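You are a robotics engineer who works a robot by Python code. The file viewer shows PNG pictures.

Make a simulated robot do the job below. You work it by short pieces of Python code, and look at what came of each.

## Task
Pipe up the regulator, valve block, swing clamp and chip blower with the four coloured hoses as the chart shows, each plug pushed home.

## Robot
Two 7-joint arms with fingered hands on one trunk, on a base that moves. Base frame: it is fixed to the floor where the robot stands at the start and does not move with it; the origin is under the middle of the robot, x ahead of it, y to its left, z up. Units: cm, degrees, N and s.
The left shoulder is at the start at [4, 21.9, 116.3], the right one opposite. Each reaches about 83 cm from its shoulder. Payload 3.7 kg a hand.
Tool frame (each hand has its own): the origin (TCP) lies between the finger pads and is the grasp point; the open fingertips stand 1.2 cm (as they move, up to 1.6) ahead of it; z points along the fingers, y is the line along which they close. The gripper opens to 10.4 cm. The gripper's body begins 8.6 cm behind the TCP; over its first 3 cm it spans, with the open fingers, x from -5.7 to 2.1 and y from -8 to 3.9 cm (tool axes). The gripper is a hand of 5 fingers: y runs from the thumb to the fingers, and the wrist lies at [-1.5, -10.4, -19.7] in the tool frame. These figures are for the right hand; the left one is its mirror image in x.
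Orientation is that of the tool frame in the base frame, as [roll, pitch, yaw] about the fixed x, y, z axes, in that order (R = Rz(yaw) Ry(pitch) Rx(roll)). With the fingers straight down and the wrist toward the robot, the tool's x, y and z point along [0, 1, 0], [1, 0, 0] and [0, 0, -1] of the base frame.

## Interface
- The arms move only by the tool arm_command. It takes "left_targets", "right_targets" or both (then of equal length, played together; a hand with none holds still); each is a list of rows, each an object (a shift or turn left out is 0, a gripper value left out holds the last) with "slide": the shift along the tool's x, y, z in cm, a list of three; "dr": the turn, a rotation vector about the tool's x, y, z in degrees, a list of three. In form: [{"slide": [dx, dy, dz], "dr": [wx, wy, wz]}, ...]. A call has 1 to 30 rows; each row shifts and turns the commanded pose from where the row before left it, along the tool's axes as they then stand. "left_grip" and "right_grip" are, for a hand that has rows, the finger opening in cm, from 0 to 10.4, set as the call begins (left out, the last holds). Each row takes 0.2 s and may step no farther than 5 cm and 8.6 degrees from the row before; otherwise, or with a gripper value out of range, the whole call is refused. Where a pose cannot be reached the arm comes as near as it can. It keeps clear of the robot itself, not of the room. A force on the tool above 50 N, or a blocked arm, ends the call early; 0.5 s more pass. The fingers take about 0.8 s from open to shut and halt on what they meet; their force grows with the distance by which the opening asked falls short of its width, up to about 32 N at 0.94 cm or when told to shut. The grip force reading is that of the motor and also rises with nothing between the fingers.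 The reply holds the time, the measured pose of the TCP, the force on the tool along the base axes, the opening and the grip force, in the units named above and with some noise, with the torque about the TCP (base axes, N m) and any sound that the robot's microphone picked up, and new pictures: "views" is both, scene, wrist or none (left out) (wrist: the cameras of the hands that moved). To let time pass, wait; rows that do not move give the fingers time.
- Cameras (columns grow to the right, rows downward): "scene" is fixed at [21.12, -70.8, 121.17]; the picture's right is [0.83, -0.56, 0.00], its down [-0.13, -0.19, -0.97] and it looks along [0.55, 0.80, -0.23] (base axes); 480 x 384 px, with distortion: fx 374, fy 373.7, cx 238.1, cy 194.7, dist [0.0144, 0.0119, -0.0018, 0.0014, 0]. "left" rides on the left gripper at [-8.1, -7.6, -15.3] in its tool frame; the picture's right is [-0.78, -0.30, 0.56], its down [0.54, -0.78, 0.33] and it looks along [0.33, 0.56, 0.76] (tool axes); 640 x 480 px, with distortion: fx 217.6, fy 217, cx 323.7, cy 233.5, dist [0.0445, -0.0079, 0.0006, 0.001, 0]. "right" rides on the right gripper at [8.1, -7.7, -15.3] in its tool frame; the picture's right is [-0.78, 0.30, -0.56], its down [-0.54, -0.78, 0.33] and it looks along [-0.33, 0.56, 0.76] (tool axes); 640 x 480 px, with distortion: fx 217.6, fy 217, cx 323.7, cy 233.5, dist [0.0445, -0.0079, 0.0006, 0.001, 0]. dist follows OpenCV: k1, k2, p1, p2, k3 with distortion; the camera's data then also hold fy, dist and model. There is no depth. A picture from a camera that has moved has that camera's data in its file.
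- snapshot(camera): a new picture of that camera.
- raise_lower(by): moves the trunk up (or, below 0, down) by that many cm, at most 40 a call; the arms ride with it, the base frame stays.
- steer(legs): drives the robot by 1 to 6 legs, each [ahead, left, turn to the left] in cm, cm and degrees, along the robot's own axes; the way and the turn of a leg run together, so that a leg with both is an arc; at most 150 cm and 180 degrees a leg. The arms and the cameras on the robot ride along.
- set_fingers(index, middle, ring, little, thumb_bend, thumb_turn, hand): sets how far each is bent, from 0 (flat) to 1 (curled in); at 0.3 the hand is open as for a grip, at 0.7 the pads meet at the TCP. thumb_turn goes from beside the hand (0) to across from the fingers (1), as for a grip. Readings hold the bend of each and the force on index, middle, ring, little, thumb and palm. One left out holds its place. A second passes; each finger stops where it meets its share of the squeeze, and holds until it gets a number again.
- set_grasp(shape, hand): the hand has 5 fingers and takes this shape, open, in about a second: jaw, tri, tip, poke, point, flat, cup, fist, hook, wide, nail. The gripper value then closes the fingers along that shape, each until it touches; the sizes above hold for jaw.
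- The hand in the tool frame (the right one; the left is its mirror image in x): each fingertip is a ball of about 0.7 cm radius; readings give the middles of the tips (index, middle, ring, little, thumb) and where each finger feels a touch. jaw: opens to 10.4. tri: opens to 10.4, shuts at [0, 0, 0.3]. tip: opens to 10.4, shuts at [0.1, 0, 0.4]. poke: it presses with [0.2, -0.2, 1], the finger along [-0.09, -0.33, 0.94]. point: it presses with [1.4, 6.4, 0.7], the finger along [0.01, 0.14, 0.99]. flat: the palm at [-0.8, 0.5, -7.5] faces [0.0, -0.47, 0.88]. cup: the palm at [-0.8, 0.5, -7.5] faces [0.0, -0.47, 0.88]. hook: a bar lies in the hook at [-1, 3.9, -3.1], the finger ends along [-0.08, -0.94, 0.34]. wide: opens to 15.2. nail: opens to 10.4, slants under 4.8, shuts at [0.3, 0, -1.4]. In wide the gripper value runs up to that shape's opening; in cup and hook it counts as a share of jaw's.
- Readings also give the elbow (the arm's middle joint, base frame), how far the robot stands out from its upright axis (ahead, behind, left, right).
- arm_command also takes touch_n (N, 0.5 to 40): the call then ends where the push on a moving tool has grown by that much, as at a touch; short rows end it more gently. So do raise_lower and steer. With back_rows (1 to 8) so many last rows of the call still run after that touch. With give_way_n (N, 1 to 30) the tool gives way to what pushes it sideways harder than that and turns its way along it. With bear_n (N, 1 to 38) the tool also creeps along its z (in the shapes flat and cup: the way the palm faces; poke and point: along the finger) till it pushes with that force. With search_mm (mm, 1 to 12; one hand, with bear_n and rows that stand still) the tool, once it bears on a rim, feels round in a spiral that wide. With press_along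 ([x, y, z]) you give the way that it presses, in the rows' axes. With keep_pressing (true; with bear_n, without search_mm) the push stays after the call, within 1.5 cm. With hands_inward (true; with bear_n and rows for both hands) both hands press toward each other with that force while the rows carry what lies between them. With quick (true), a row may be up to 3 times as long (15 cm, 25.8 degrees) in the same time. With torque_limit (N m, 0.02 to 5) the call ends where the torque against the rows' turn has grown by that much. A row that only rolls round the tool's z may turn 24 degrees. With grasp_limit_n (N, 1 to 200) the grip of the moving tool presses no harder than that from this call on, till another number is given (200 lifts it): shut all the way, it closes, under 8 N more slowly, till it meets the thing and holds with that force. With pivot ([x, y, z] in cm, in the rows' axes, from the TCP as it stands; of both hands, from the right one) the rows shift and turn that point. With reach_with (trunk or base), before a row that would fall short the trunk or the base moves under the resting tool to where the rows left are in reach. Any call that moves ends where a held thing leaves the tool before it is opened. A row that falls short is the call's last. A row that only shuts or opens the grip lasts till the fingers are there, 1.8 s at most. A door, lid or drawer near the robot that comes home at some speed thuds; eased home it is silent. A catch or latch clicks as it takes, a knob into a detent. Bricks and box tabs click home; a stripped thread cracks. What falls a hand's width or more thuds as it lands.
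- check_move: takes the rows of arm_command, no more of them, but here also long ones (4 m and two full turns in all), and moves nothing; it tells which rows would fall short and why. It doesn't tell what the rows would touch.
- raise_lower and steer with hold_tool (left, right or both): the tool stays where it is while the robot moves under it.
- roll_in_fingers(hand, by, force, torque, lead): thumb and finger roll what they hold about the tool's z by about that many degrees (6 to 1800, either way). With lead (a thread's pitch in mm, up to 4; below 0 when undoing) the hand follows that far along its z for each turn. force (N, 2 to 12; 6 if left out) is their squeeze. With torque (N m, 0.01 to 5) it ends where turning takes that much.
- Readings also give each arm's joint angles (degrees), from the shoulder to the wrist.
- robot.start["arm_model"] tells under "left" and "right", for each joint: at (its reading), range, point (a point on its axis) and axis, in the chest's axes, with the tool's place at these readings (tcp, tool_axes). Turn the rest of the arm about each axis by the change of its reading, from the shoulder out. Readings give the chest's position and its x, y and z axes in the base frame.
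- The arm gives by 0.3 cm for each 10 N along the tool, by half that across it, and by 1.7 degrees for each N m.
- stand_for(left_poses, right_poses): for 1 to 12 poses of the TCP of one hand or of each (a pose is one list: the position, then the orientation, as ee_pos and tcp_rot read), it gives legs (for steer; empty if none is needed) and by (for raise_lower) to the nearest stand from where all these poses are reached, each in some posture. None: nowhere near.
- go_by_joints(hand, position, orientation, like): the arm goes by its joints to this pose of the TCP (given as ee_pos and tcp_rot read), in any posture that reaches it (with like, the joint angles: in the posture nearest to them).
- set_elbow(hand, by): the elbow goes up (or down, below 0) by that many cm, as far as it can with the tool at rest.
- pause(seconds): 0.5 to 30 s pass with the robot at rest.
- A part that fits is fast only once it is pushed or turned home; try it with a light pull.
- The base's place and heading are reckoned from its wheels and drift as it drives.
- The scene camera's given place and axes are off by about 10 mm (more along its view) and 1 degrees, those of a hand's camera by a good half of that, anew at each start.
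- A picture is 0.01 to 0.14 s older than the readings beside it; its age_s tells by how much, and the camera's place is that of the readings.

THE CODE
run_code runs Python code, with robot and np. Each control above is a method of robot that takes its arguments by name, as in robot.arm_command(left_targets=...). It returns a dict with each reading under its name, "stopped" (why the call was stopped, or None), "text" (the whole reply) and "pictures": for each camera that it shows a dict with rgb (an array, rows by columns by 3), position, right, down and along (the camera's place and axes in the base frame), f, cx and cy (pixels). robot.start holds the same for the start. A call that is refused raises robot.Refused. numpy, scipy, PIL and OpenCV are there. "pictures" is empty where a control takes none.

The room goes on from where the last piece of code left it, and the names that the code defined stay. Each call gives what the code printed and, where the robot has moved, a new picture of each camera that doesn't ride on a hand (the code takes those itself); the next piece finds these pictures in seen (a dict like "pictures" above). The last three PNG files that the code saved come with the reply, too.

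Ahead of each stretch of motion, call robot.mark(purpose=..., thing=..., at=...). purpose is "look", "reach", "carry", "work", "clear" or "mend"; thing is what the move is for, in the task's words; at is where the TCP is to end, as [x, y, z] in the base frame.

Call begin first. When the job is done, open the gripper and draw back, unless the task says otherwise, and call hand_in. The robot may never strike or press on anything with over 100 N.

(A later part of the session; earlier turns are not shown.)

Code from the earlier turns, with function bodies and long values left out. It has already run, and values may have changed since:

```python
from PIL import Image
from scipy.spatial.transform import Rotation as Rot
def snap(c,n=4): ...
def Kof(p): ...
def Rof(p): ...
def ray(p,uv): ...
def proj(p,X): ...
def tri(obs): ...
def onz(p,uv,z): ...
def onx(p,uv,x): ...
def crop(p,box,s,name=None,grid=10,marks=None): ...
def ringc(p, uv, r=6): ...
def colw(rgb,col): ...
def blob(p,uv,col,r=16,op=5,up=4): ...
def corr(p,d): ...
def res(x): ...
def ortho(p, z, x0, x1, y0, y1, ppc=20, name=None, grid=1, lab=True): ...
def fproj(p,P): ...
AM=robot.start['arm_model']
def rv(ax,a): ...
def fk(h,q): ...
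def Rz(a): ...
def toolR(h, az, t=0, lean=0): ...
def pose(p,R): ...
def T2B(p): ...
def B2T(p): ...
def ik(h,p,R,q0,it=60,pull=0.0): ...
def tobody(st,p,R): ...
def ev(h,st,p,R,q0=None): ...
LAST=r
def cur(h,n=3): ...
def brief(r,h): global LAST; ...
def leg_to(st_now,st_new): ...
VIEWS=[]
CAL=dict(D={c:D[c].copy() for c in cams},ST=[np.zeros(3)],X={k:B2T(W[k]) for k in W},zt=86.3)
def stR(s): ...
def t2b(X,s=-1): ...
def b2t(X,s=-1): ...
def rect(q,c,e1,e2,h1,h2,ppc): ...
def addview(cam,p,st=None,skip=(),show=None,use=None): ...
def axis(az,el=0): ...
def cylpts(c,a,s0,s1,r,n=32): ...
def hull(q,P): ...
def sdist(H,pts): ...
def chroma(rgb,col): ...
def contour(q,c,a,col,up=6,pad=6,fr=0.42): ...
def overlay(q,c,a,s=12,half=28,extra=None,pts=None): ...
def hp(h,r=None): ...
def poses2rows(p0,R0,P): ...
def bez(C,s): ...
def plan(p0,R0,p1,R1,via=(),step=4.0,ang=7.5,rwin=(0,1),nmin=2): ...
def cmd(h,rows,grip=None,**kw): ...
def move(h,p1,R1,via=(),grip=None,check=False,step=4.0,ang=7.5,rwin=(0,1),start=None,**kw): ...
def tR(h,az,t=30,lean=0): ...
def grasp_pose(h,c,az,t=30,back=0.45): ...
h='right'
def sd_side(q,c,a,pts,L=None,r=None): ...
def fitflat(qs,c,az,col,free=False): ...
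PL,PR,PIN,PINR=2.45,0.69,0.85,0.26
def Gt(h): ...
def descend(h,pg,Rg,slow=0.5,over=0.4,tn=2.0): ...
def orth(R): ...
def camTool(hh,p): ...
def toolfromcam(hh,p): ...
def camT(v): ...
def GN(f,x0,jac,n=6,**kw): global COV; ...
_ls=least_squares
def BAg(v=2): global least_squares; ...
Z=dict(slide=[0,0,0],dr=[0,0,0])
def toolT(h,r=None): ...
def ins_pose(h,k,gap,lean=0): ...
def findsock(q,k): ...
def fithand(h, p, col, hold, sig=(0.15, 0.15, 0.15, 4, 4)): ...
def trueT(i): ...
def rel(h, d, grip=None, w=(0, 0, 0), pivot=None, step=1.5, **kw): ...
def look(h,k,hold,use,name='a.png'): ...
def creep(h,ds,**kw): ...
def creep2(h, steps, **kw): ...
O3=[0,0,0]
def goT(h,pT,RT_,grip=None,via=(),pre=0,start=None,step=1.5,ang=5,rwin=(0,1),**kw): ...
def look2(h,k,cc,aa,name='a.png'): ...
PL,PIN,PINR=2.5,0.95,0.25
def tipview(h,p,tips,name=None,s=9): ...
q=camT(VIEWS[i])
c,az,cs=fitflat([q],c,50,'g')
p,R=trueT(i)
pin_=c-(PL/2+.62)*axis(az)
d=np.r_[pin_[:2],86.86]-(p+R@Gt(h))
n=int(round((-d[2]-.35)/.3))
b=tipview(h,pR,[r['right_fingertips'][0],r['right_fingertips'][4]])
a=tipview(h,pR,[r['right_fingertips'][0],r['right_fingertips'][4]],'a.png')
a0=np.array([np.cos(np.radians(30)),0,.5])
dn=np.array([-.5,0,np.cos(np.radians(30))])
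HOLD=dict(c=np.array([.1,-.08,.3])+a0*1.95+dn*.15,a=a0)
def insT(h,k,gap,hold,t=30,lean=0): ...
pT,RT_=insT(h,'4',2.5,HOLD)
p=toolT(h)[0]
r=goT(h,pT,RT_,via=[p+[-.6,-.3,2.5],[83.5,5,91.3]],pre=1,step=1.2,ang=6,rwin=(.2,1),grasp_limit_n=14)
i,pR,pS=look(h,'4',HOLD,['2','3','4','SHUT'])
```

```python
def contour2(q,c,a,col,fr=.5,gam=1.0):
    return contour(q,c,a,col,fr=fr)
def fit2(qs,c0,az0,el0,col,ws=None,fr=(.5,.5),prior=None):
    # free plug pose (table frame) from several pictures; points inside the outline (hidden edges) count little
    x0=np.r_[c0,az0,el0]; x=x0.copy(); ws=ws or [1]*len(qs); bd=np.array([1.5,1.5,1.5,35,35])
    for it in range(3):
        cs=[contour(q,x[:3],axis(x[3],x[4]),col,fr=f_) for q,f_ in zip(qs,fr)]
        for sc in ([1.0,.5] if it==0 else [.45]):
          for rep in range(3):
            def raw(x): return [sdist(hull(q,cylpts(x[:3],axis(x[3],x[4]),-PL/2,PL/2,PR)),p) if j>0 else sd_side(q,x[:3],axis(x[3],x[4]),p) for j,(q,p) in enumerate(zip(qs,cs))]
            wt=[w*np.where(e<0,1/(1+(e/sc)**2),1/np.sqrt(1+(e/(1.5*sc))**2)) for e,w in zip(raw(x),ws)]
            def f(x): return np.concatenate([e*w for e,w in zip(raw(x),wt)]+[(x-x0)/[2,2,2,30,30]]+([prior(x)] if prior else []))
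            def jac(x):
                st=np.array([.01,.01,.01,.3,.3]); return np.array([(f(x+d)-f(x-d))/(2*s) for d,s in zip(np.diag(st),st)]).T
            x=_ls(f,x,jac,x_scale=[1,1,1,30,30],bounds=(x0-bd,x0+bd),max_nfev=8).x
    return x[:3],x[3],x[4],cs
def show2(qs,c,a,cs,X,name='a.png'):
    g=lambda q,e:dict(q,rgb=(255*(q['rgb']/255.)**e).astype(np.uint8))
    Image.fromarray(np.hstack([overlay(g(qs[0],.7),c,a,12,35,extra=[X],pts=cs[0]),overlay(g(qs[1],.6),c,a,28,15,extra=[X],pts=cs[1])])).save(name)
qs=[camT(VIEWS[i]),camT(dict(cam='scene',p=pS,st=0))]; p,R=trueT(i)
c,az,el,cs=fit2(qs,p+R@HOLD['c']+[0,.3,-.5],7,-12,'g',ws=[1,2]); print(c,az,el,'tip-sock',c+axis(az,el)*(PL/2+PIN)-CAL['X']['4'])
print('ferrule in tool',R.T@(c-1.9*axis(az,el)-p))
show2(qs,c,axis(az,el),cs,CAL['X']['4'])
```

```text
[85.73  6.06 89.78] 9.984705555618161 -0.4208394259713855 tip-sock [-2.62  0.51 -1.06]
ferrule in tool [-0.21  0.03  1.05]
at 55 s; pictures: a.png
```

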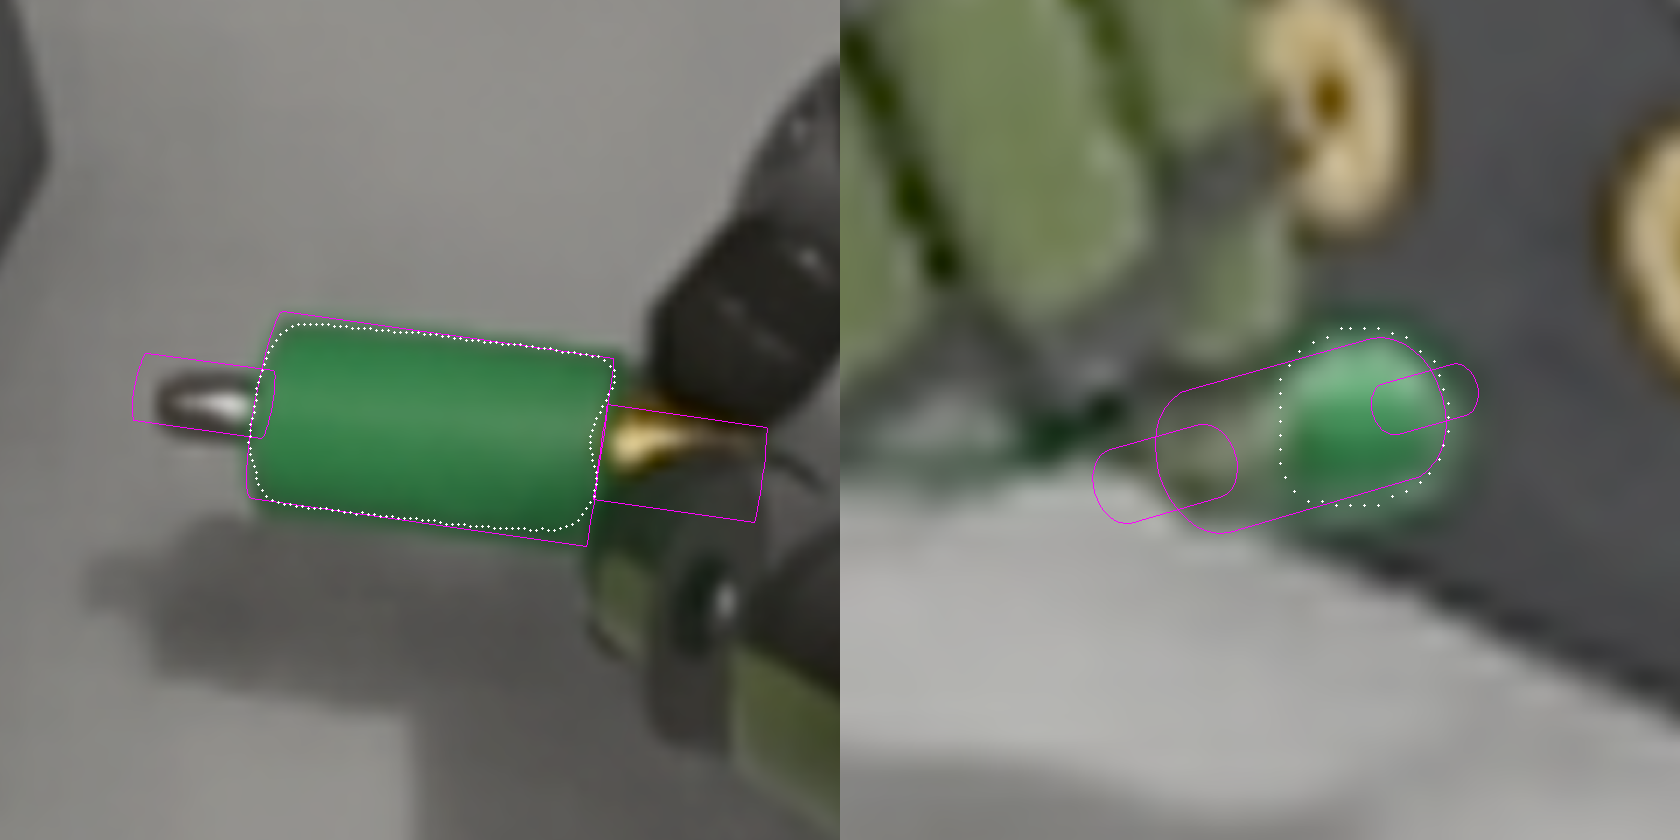

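```python
def ferrule_pt(h,r=None):
    r=r or LAST; t=np.array([r[h+'_fingertips'][j] for j in (0,4)]).mean(0); k=np.array([r[h+'_touch'][j] for j in (0,4)],float).mean(0)
    return t+(k-t)*1.5
print(LAST['right_touch']); fp=p+R@ferrule_pt(h)
def fprior(fp):
    def pr(x):
        a=axis(x[3],x[4]); d=fp-x[:3]; return (d-a*(d@a))/.012
    return pr
c,az,el,cs=fit2(qs,c,7,-8,'g',ws=[1,2],prior=fprior(fp)); print(c,az,el,'tip-sock',c+axis(az,el)*(PL/2+PIN)-CAL['X']['4'])
show2(qs,c,axis(az,el),cs,CAL['X']['4'])
HOLD=dict(c=R.T@(c-p),a=R.T@axis(az,el)); print(HOLD)
```

```text
[[-0.06, 0.35, 0.47], None, None, None, [-0.02, -0.29, 0.51]]
[85.66  6.07 89.89] 9.944657822867729 -8.536505206090435 tip-sock [-2.72  0.51 -1.25]
{'c': array([ 1.4 , -0.32,  1.87]), 'a': array([ 0.76, -0.18,  0.62])}
at 55 s; pictures: a.png
```

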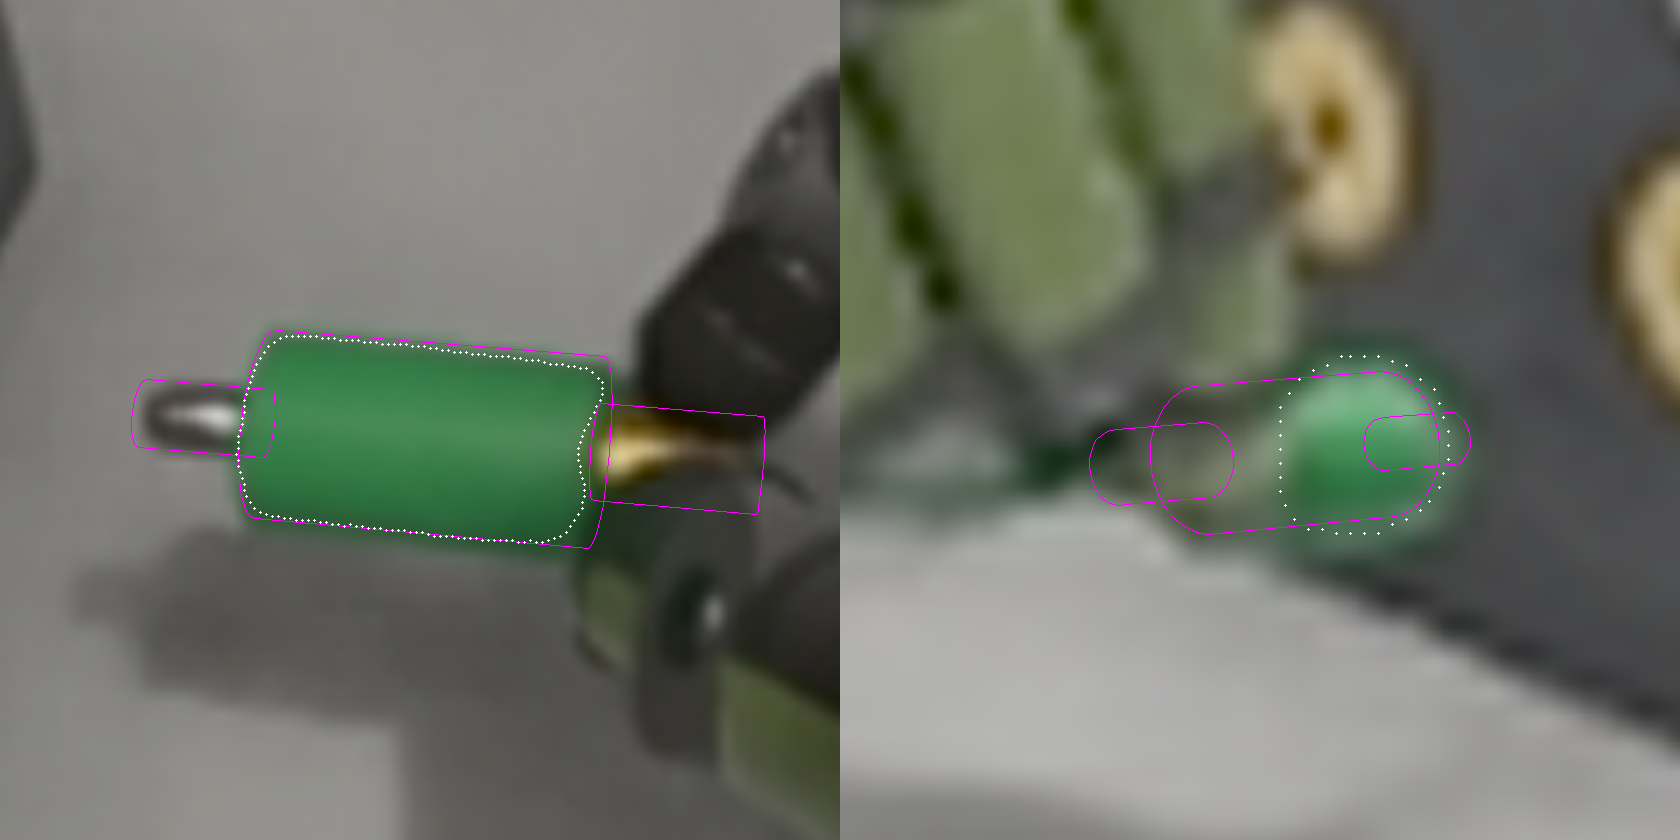

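```python
def aim(h,i,hold,k,gap,w=(0,0,0),off=(0,0),**kw):
    p,R=trueT(i); R1=Rot.from_rotvec(np.radians(w)).as_matrix()@R
    tip=hold['c']+(PL/2+PIN)*hold['a']; p1=CAL['X'][k]+[-gap,off[0],off[1]]-R1@tip
    print('shift',p1-p,'axis',R1@hold['a'])
    robot.mark(purpose=PURP,thing=THING,at=[float(v) for v in t2b(p1)])
    rows=poses2rows(p,R,plan(p,R,p1,R1,step=1.2,ang=4)); return cmd(h,rows,**kw)
def look3(h,k,hold,use,col,ferr=True):
    pH=snap(h,5); pS=snap('scene',8); i,im=addview(h,pH,use=use); BAg(0)
    p,R=trueT(i); cc=p+R@hold['c']; aa=R@hold['a']; X=CAL['X'][k]; print('as held before: tip-socket',cc+aa*(PL/2+PIN)-X,'axis',aa)
    qs=[camT(VIEWS[i]),camT(dict(cam='scene',p=pS,st=0))]
    pr=fprior(p+R@ferrule_pt(h)) if ferr and LAST[h+'_touch'][0] and LAST[h+'_touch'][4] else None
    c,az,el,cs=fit2(qs,cc,np.degrees(np.arctan2(aa[1],aa[0])),np.degrees(np.arcsin(aa[2])),col,ws=[1,2],prior=pr)
    print('fit: az %.1f el %.1f'%(az,el),'tip-socket',c+axis(az,el)*(PL/2+PIN)-X,'tcp',p); show2(qs,c,axis(az,el),cs,X)
    return i,dict(c=R.T@(c-p),a=R.T@axis(az,el))
PURP,THING='mend','green hose plug to block 4'
r=aim(h,i,HOLD,'4',0.8,w=(0,-6,-8))
i,H2=look3(h,'4',HOLD,['2','3','4'],'g'); print(H2)
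```

```text
shift [1.76 0.1  0.79] axis [ 1.    0.03 -0.04]
t 56.5 stop None pos [85.46, -1.09, 91.84] rot [-179.5, -35.8, -13.3] F [-0.7, -0.3, 0.5] w 0.62 gf 5.2 
  q [64.5, 36.2, -76.9, 83.4, 28.0, -112.7, 169.2] elb [58.91, -13.28, 110.07] ff [3.0, 0.0, 0.0, 0.0, 2.8, 0.0] tips [0.26, 0.78, 0.26] [0.07, -0.78, 0.19]
  > right_touch: [[0.02, 0.31, 0.53], -, -, -, [-0.02, -0.29, 0.5]]
  > right joints allow a turn about the tool's z of: [10.0, -170.0]
right 13 {'2': 1.11, '3': 1.22, '4': 1.25}
as held before: tip-socket [-0.87  0.29  0.4 ] axis [ 1.    0.04 -0.05]
fit: az -0.9 el -10.0 tip-socket [-0.9   0.09 -0.1 ] tcp [85.2   6.14 92.03]
{'c': array([ 1.27, -0.23,  2.07]), 'a': array([ 0.69, -0.13,  0.71])}
at 57 s; pictures: scene, a.png
```

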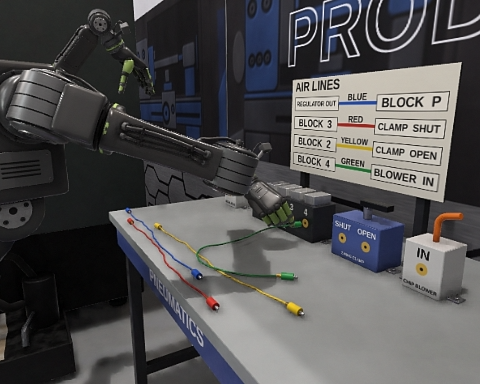

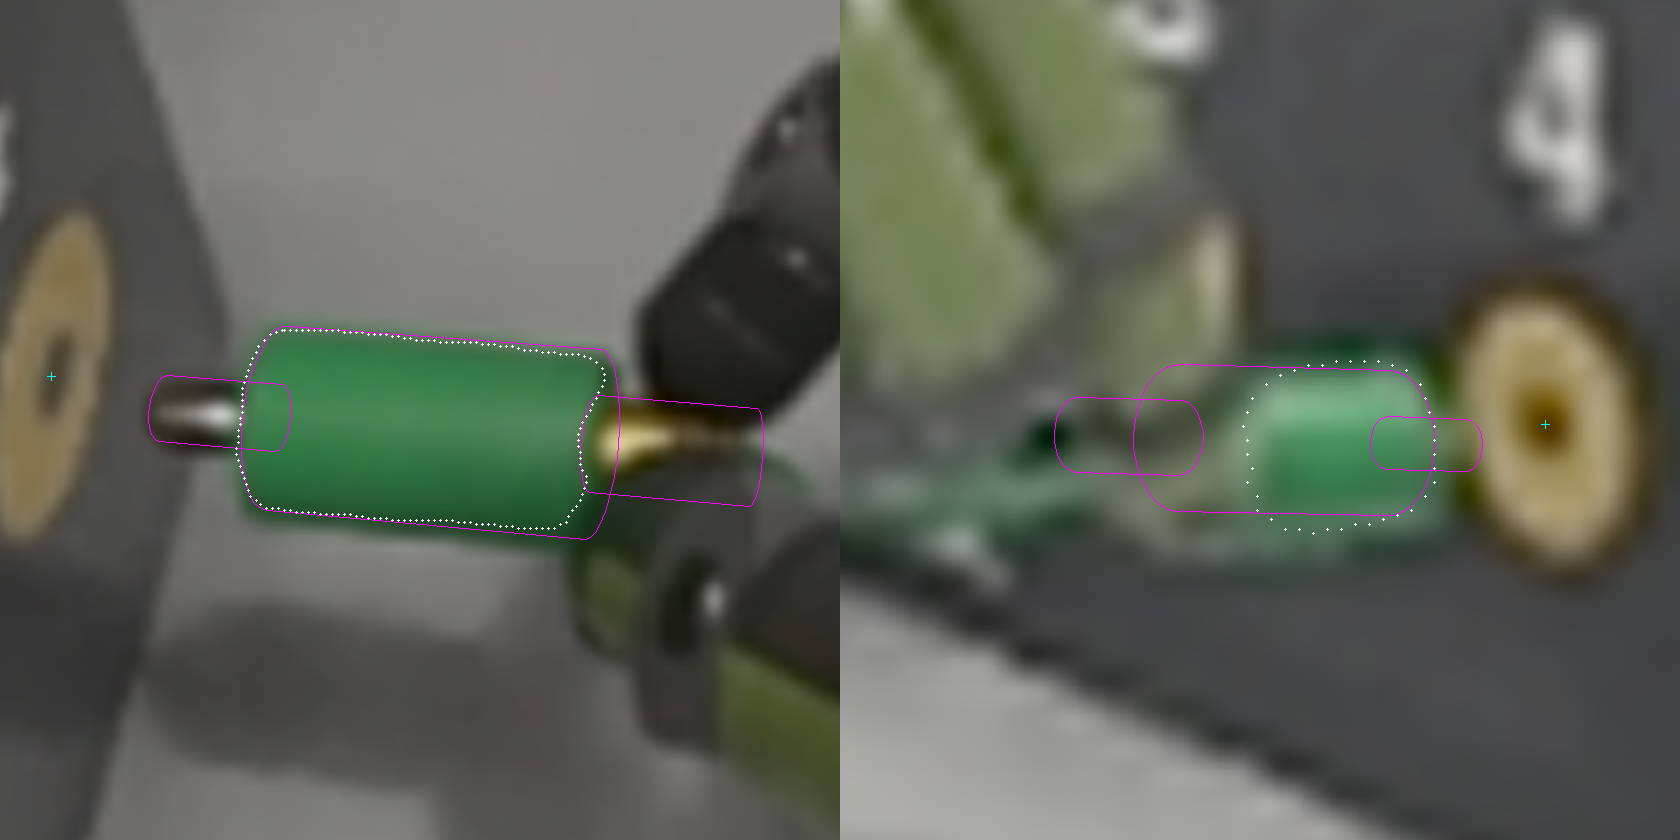

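```python
_fs=findsock
def findsock(q,k):
    uv=fproj(q,cylpts(CAL['X'][k],axis(0),0,0,1.5)); H,Wd=q['rgb'].shape[:2]
    if uv.min()<1 or uv[:,0].max()>Wd-2 or uv[:,1].max()>H-2: return None
    return _fs(q,k)
VIEWS[i]['n']=np.zeros(6)
i,im=addview(h,VIEWS[i]['p'],use=['2','3','4','SHUT']); BAg(2)
p,R=trueT(i); X=CAL['X']['4']; cc=p+R@HOLD['c']; aa=R@HOLD['a']; print(p,toolT(h)[0],b2t(toolfromcam(h,VIEWS[i]['p'])[0]),cc+aa*(PL/2+PIN)-X,aa)
pS=snap('scene',10); qs=[camT(VIEWS[i]),camT(dict(cam='scene',p=pS,st=0))]
c,az,el,cs=fit2(qs,cc,1,-3,'g',ws=[1,2],prior=fprior(p+R@ferrule_pt(h))); print(az,el,c+axis(az,el)*(PL/2+PIN)-X)
show2(qs,cc,aa,cs,X)
Image.fromarray(np.hstack([crop(VIEWS[j]['p'],(270,250,340,300),12) for j in (12,13)])).save('b.png')
```

```text
right 13 {'3': 1.23, '4': 1.25, 'SHUT': 1.31}
cost 23.7 {'scene': array([ 0.26,  0.16,  0.49, -0.05, -0.15, -0.06]), 'left': array([ 0.54, -0.  ,  0.97,  0.05, -0.18, -0.08]), 'right': array([-0.24, -0.13,  0.02, -0.17,  0.39, -0.29])} ST [ 0.02 -0.19 -0.05] zt 86.00 zs 90.82
  v 12 right [-0.    0.03 -0.02 -0.02  0.01  0.03] 2(0.0,0.0) 3(-0.0,0.0) 4(-0.0,-0.0) SHUT(0.0,-0.0)
  v 13 right [0.   0.01 0.09 0.01 0.   0.02] 3(0.0,-0.1) 4(0.0,0.1) SHUT(-0.1,0.0)
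[85.3   6.02 91.76] [85.24  6.03 91.84] [85.3   6.06 91.84] [-0.77  0.17  0.13] [ 1.    0.04 -0.05]
1.658476695062743 -4.639866479182663 [-0.8   0.16  0.02]
at 57 s; pictures: a.png, b.png
```

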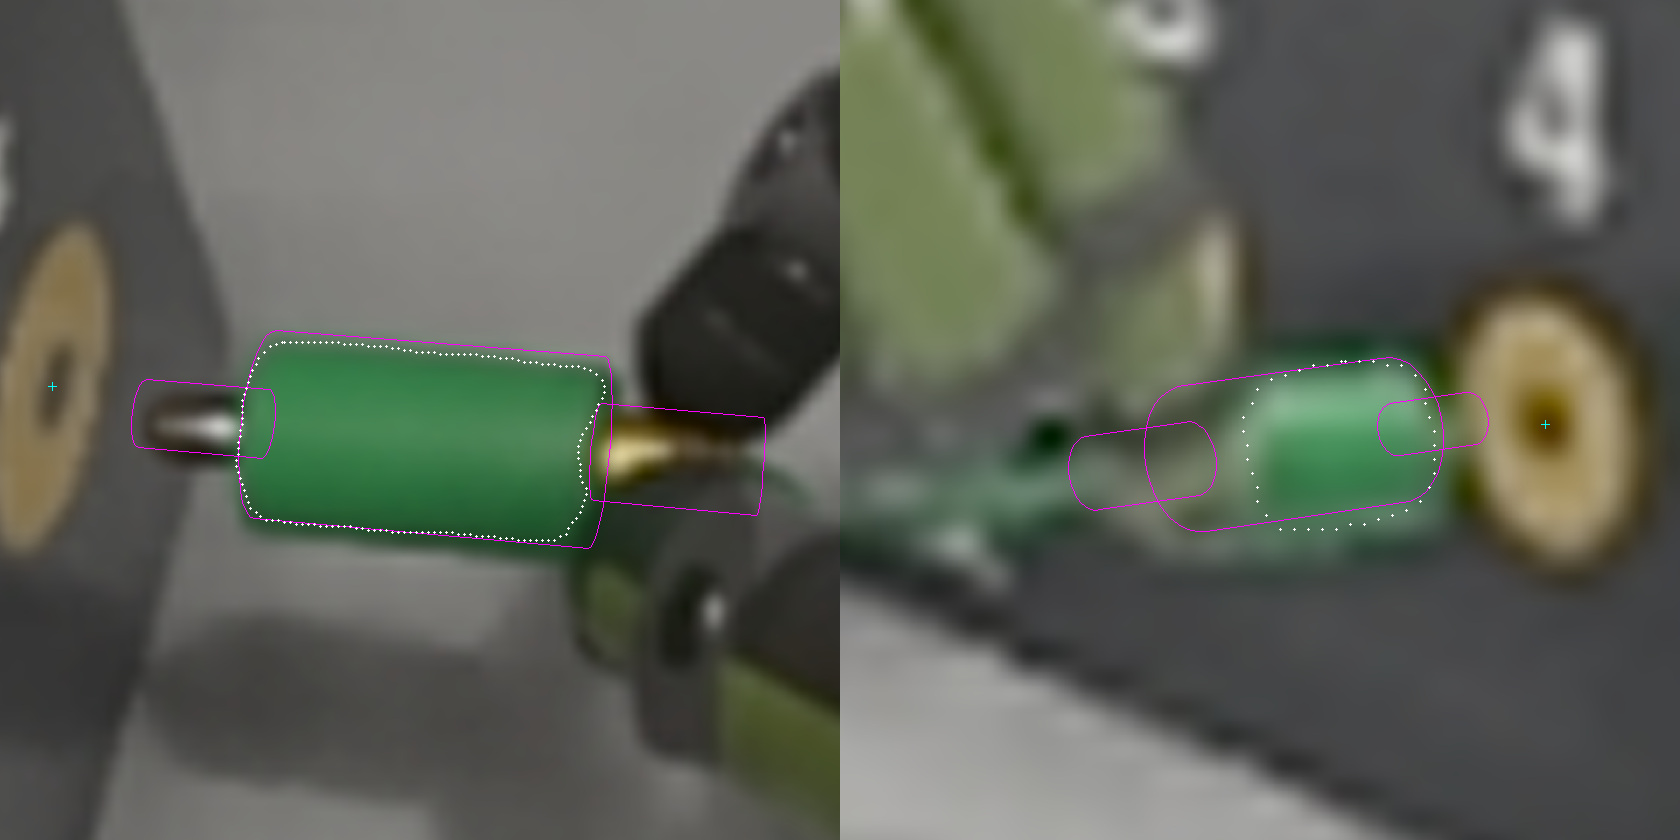

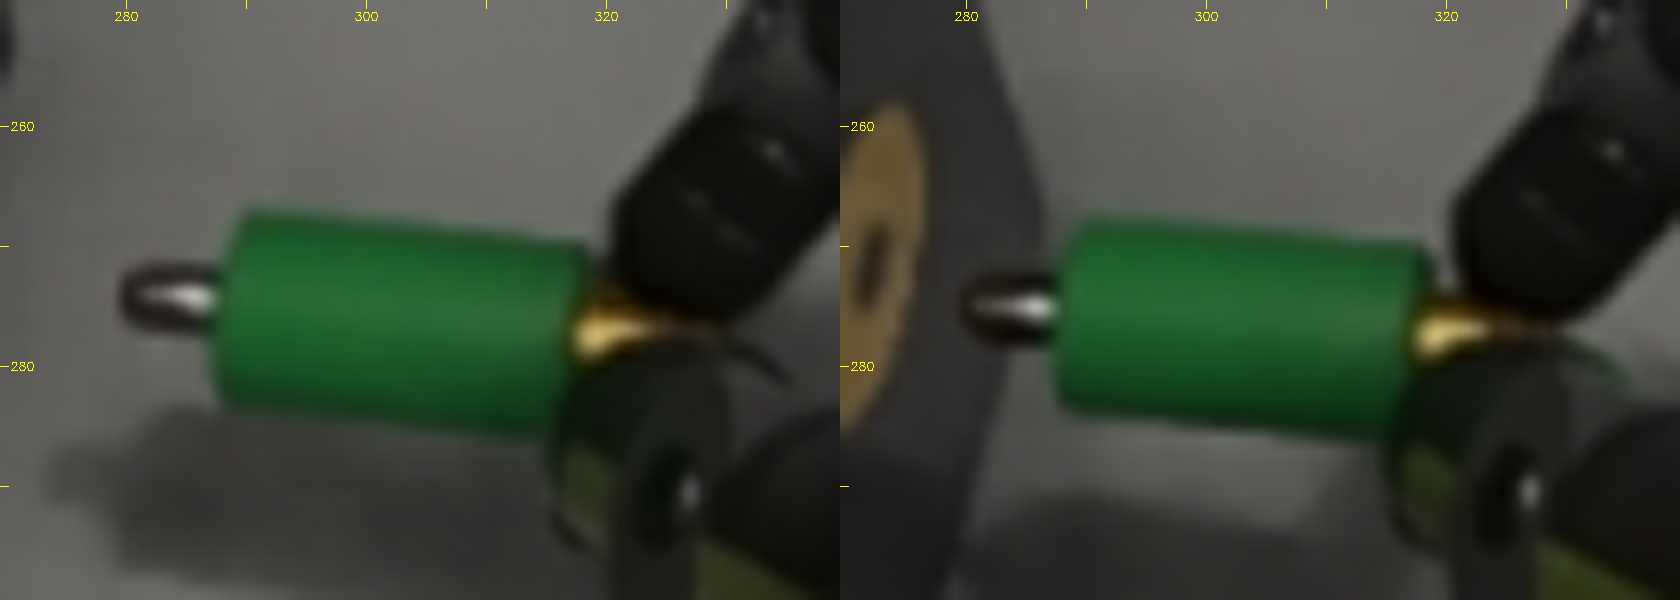

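```python
robot.mark(purpose='work',thing='green hose plug into block 4',at=[float(v) for v in t2b([87.3,5.85,91.3])])
r=creep2(h,[([.2,-.1,0],O3)]*2+[([.15,0,0],O3)]*4+[([.12,0,-.04],O3)]*5,touch_n=3)
def peek(h,name='a.png',k=None):
    pH=snap(h,4); pS=snap('scene',8); print('tcp',b2t(toolfromcam(h,pH)[0]))
    q=camTool(h,pH); q['rgb']=(255*(pH['rgb']/255.)**.6).astype(np.uint8)
    a=crop(q,(268,240,352,310) if h=='right' else (295,240,379,310),12,marks=[fproj(q,np.array(LAST[h+'_fingertips'][j]))[0] for j in (0,4)])
    qs=camT(dict(cam='scene',p=pS,st=0)); qs['rgb']=(255*(pS['rgb']/255.)**.6).astype(np.uint8); X=CAL['X'][k]
    b=overlay(qs,X-[PL/2+.55,0,0],axis(0),21,20,extra=[X]); Image.fromarray(np.hstack([a,b])).save(name); return pH,pS
pR,pS=peek(h,k='4')
```

```text
t 58.9 stop stopped in row 9 (right hand): the force on the tool changed by as much as was asked; the commanded pose now lies on the row's line, as far along as the tool got pos [86.54, -1.52, 91.52] rot [-179.6, -35.8, -13.1] F [-0.1, -0.5, 1.4] w 0.52 gf 5.5 
  q [64.8, 35.6, -76.7, 80.6, 27.5, -110.9, 167.7] elb [59.54, -12.49, 110.24] ff [0.0, 0.0, 0.1, 0.1, 0.1, 0.0] tips [0.27, 0.64, 0.36] [-0.04, -0.57, 0.21]
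  > right joints allow a turn about the tool's z of: [20.0, -170.0]
  > stopped in row 9 (right hand): the force on the tool changed by as much as was asked; the commanded pose now lies on the row's line, as far along as the tool got
  F table [-0.06 -0.51  1.4 ] tq [0.01 0.   0.  ] tcp [86.35  5.69 91.52]
tcp [86.39  5.79 91.66]
at 59 s; pictures: scene, a.png
```

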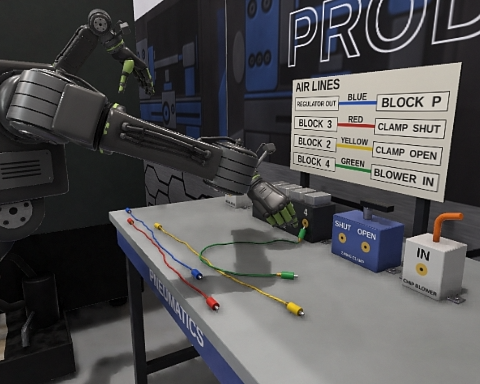

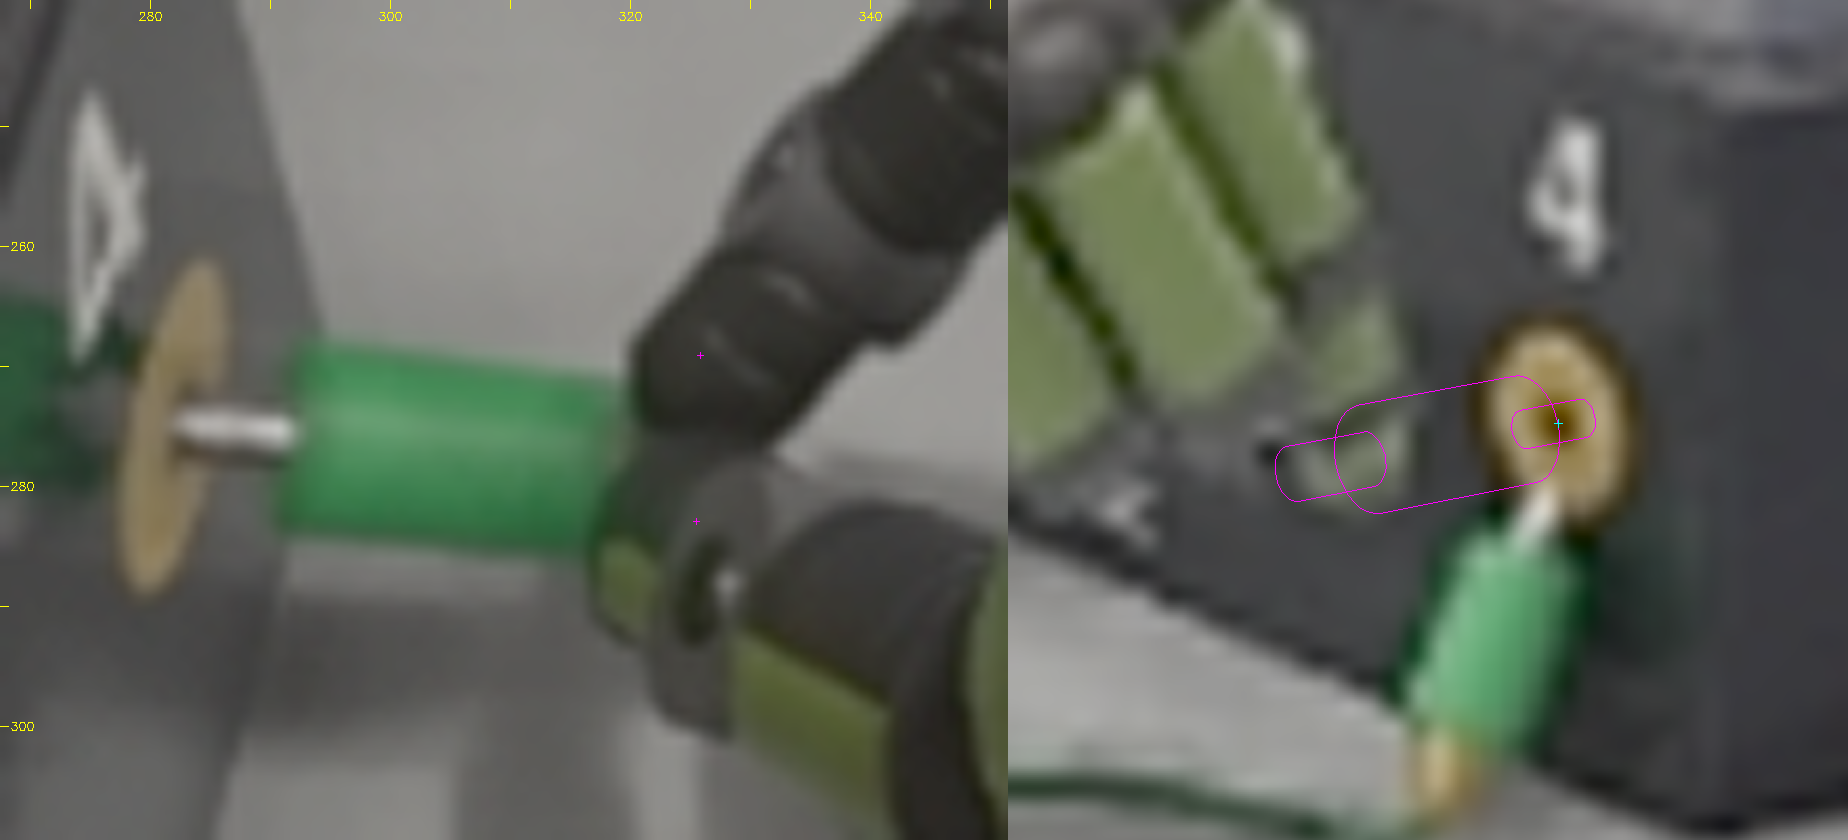

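```python
r=robot.pause(seconds=0.5); brief(r,h)
pR,pS=peek(h,k='4')
Image.fromarray(pR['rgb']).resize((1280,960),Image.LANCZOS).save('b.png')
crop(pS,(240,190,340,270),12,'c.png')
```

```text
t 60.0 stop None pos [86.56, -1.55, 91.5] rot [-179.5, -35.7, -13.2] F [-0.2, 0.6, -0.5] w 0.01 gf 14.6 
  q [64.8, 35.6, -76.7, 80.6, 27.5, -110.9, 167.7] elb [59.54, -12.49, 110.24] ff [0.0, 0.1, 0.1, 0.0, 0.0, 0.0] tips [0.2, 0.42, 0.37] [-0.07, -0.5, 0.21]
  > left_mean force: [0.14, -0.1, 0.01]
  > right_mean force: [0.06, -0.44, 0.02]
tcp [86.39  5.76 91.65]
at 60 s; pictures: scene, a.png, b.png, c.png
```

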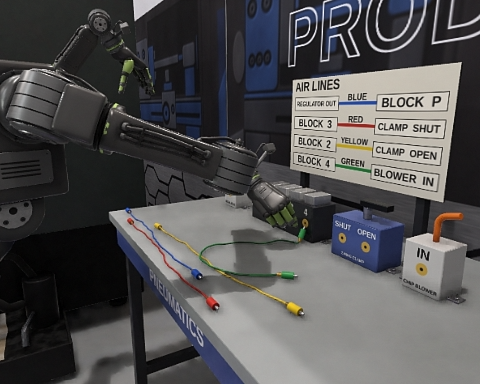

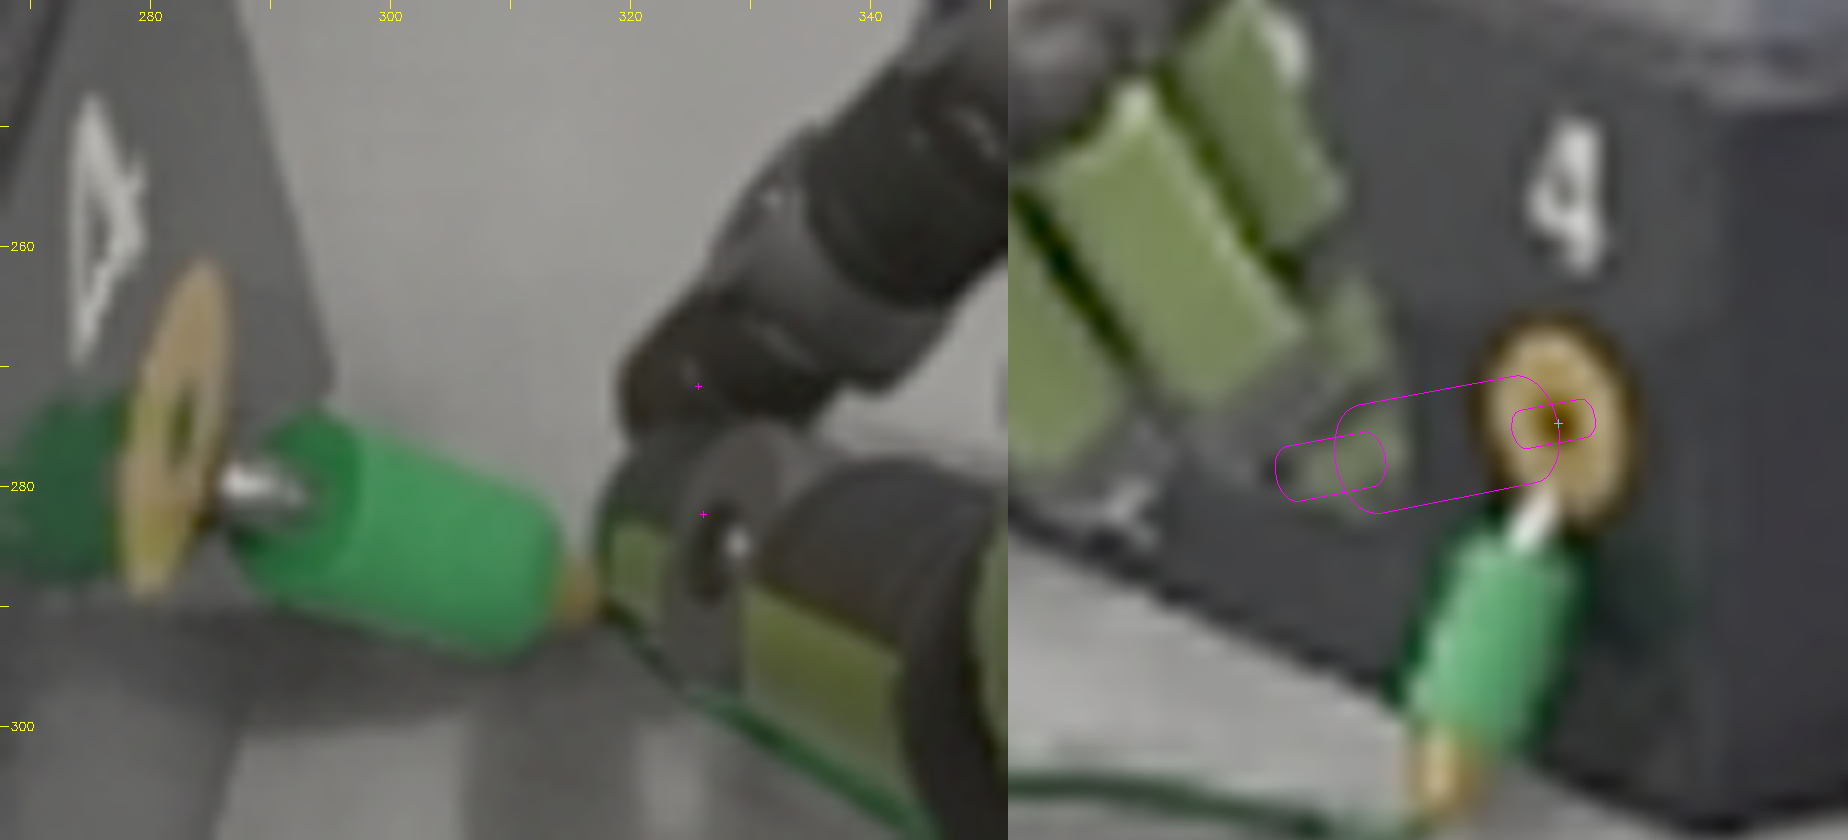

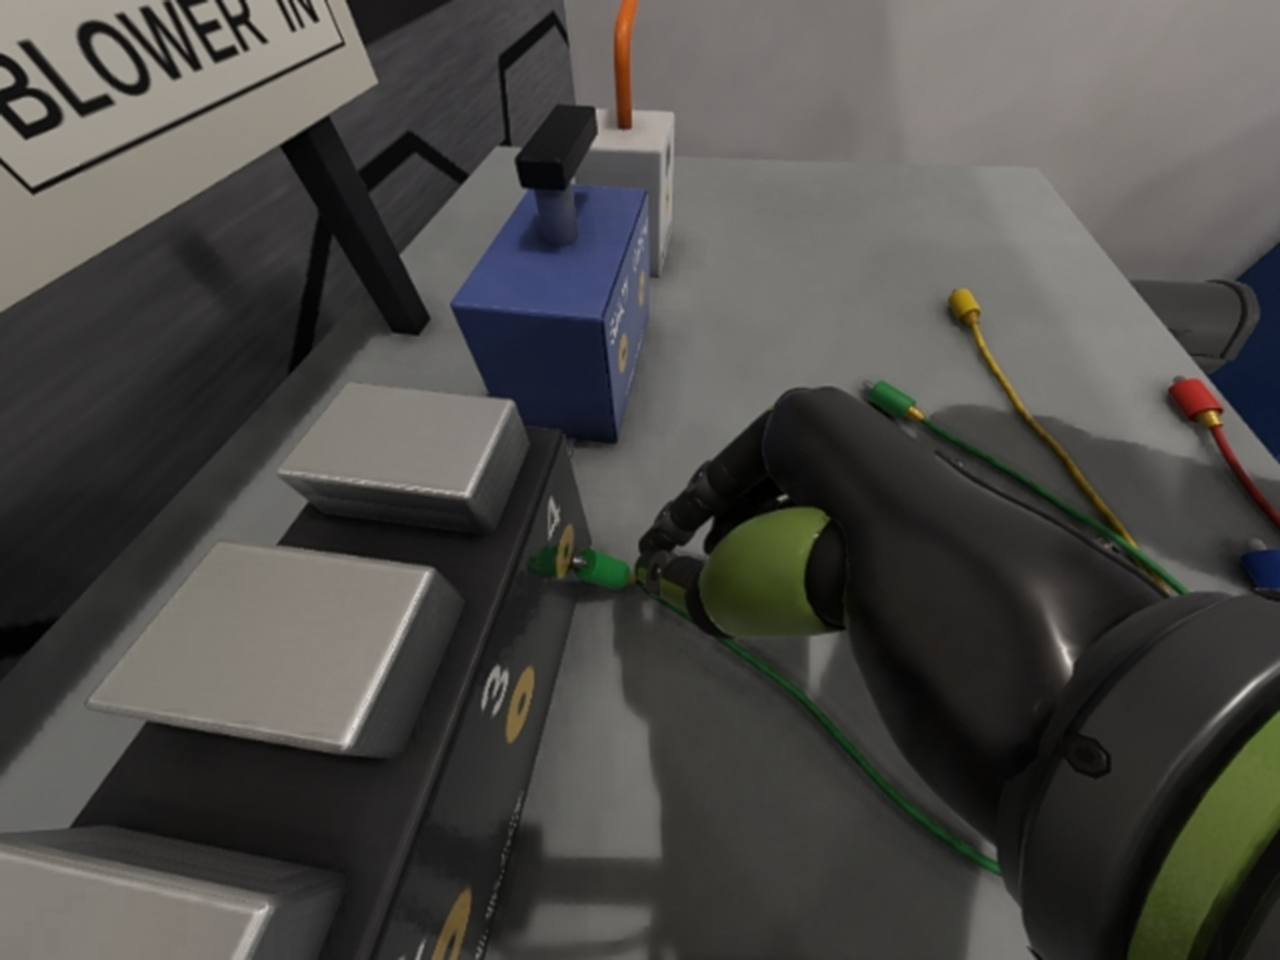

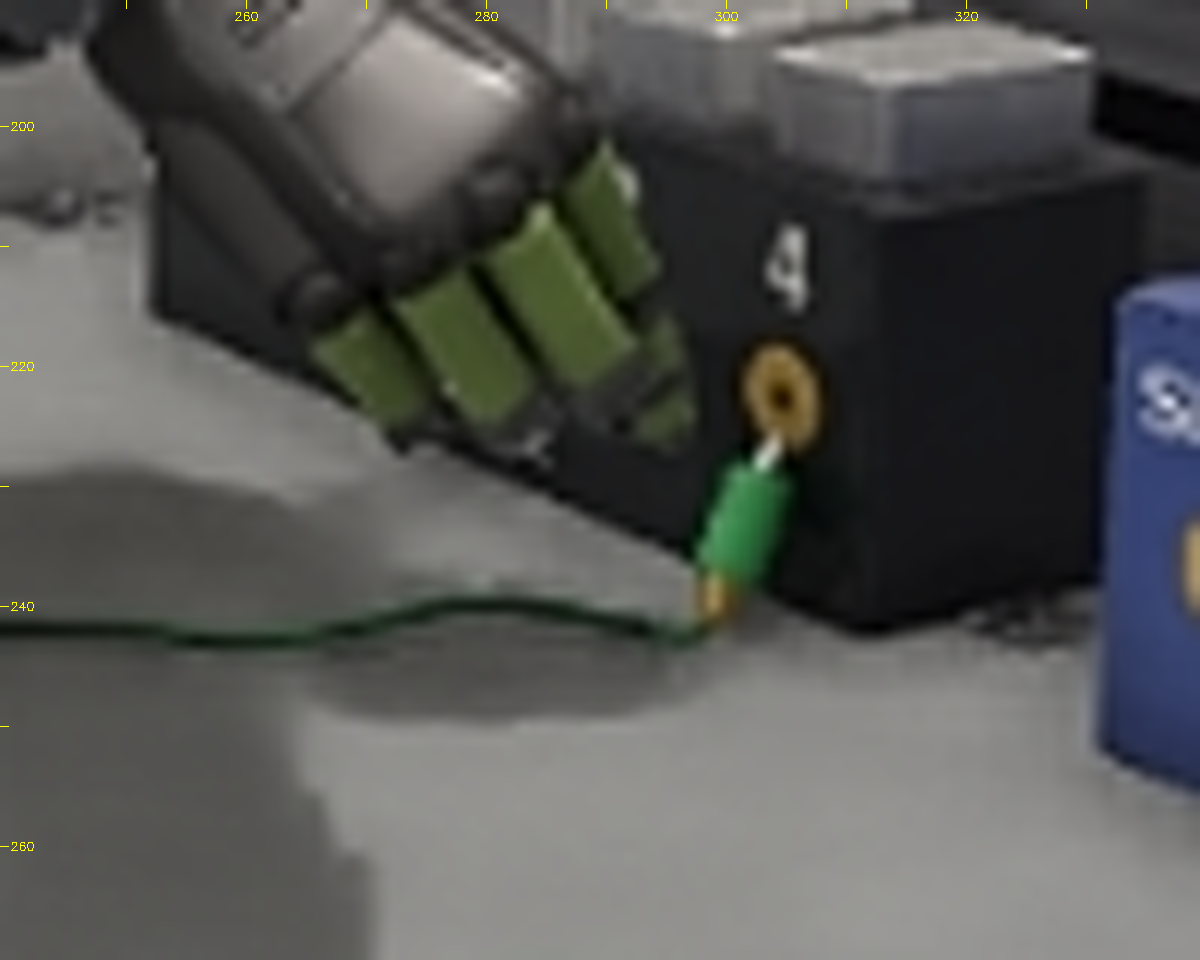

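```python
i,im=addview(h,pR,use=['2','3','4','SHUT']); BAg(1)
qs=[camT(VIEWS[i]),camT(dict(cam='scene',p=pS,st=0))]
tip=tri([(qs[0],(286.6,279.6)),(qs[1],(304.0,226.0))]); foot=tri([(qs[0],(317,289.5)),(qs[1],(298.5,241.5))]); print(tip,foot)
a=tip[0]-foot[0]; a/=np.linalg.norm(a); c=tip[0]-a*(PL/2+PIN-.2)
c,az,el,cs=fit2(qs,c,np.degrees(np.arctan2(a[1],a[0])),np.degrees(np.arcsin(a[2])),'g',ws=[1,2]); print(c,az,el); show2(qs,c,axis(az,el),cs,CAL['X']['4'])
def swivel(h,st,p,R,q0):
    pb,Rb=tobody(st,p,R); lo,hi=np.array(AM[h]['range']).T; out=[]
    for q3 in (-90,-60,-30,0,25):
        q=np.array(q0,float); q[2]=q3
        q,e,pts=ik(h,pb,Rb,q); 
        if e<.1: out.append((np.minimum(q-lo,hi-q).min(),q.round().astype(int),pts[3].round()))
    return out
for st in [(19.9,19.6,19.8,5),(26,20,15,5),(26,22,8,5)]:
    for k in ['4','2']:
        for t in (15,25):
            o=swivel(h,st,CAL['X'][k]-[2.5,0,0],toolR(h,0,t),[65,35,-76,80,27,-105,160]); print(st,k,t,*['%d%s'%(m,q) for m,q,e in o[::2]])
```

```text
right 14 {'3': 1.23, '4': 1.26, 'SHUT': 1.35}
cost 23.8 {'scene': array([ 0.27,  0.16,  0.48, -0.05, -0.16, -0.06]), 'left': array([ 0.54, -0.  ,  0.97,  0.04, -0.18, -0.08]), 'right': array([-0.24, -0.14,  0.02, -0.17,  0.38, -0.29])} ST [ 0.02 -0.19 -0.05] zt 86.00 zs 90.82
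  v 14 right [ 0.01  0.01  0.02  0.02 -0.01 -0.01] 3(-0.0,0.0) 4(0.0,-0.0) SHUT(0.0,0.1)
(array([90.29,  5.91, 89.92]), [array([-0.1, -0.1]), array([-0.1,  0. ])]) (array([87.78,  5.01, 86.25]), [array([-0.6, -0.6]), array([-0.3,  0.1])])
[89.3   5.52 88.44] 12.302167357256664 42.16994516423008
(19.9, 19.6, 19.8, 5) 4 15 11[  73   31  -81   62   43 -103  143] 5[  62   27  -57   62   22 -110  133] 3[  55   22  -40   62    5 -112  124]
(19.9, 19.6, 19.8, 5) 4 25 12[  71   35  -82   71   37 -102  153] 6[  57   31  -56   71   16 -108  141] 5[  49   24  -39   71    0 -110  130]
(19.9, 19.6, 19.8, 5) 2 15 12[  75    8  -81   37   41 -102  142] 9[  69    6  -60   37   20 -106  136] 8[  66    4  -46   37    5 -107  131]
(19.9, 19.6, 19.8, 5) 2 25 11[  73   14  -82   51   36 -103  153] 7[  64   11  -61   51   15 -107  145] 7[  59    7  -46   51   -1 -108  137]
(26, 20, 15, 5) 4 15 4[  71   31  -81   76   43 -110  150]
(26, 20, 15, 5) 4 25 5[  69   34  -82   84   37 -109  159]
(26, 20, 15, 5) 2 15 3[  73   10  -81   57   42 -111  151]
(26, 20, 15, 5) 2 25 3[  70   13  -82   66   36 -111  160]
(26, 22, 8, 5) 4 15 8[  73   23  -82   69   42 -107  145] 1[  61   20  -61   69   22 -113  134]
(26, 22, 8, 5) 4 25 9[  70   27  -84   78   35 -106  154] 3[  57   23  -62   78   16 -111  142] 2[  49   17  -46   78   -1 -113  131]
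(26, 22, 8, 5) 2 15 7[  74    2  -82   49   40 -107  146] 3[  67    0  -65   49   22 -111  139] 2[  62   -3  -53   49    7 -113  133]
(26, 22, 8, 5) 2 25 7[  71    6  -83   60   34 -107  156] 3[  63    4  -67   60   15 -111  147] 2[  57    0  -53   60   -1 -112  139]
at 60 s; pictures: a.png
```

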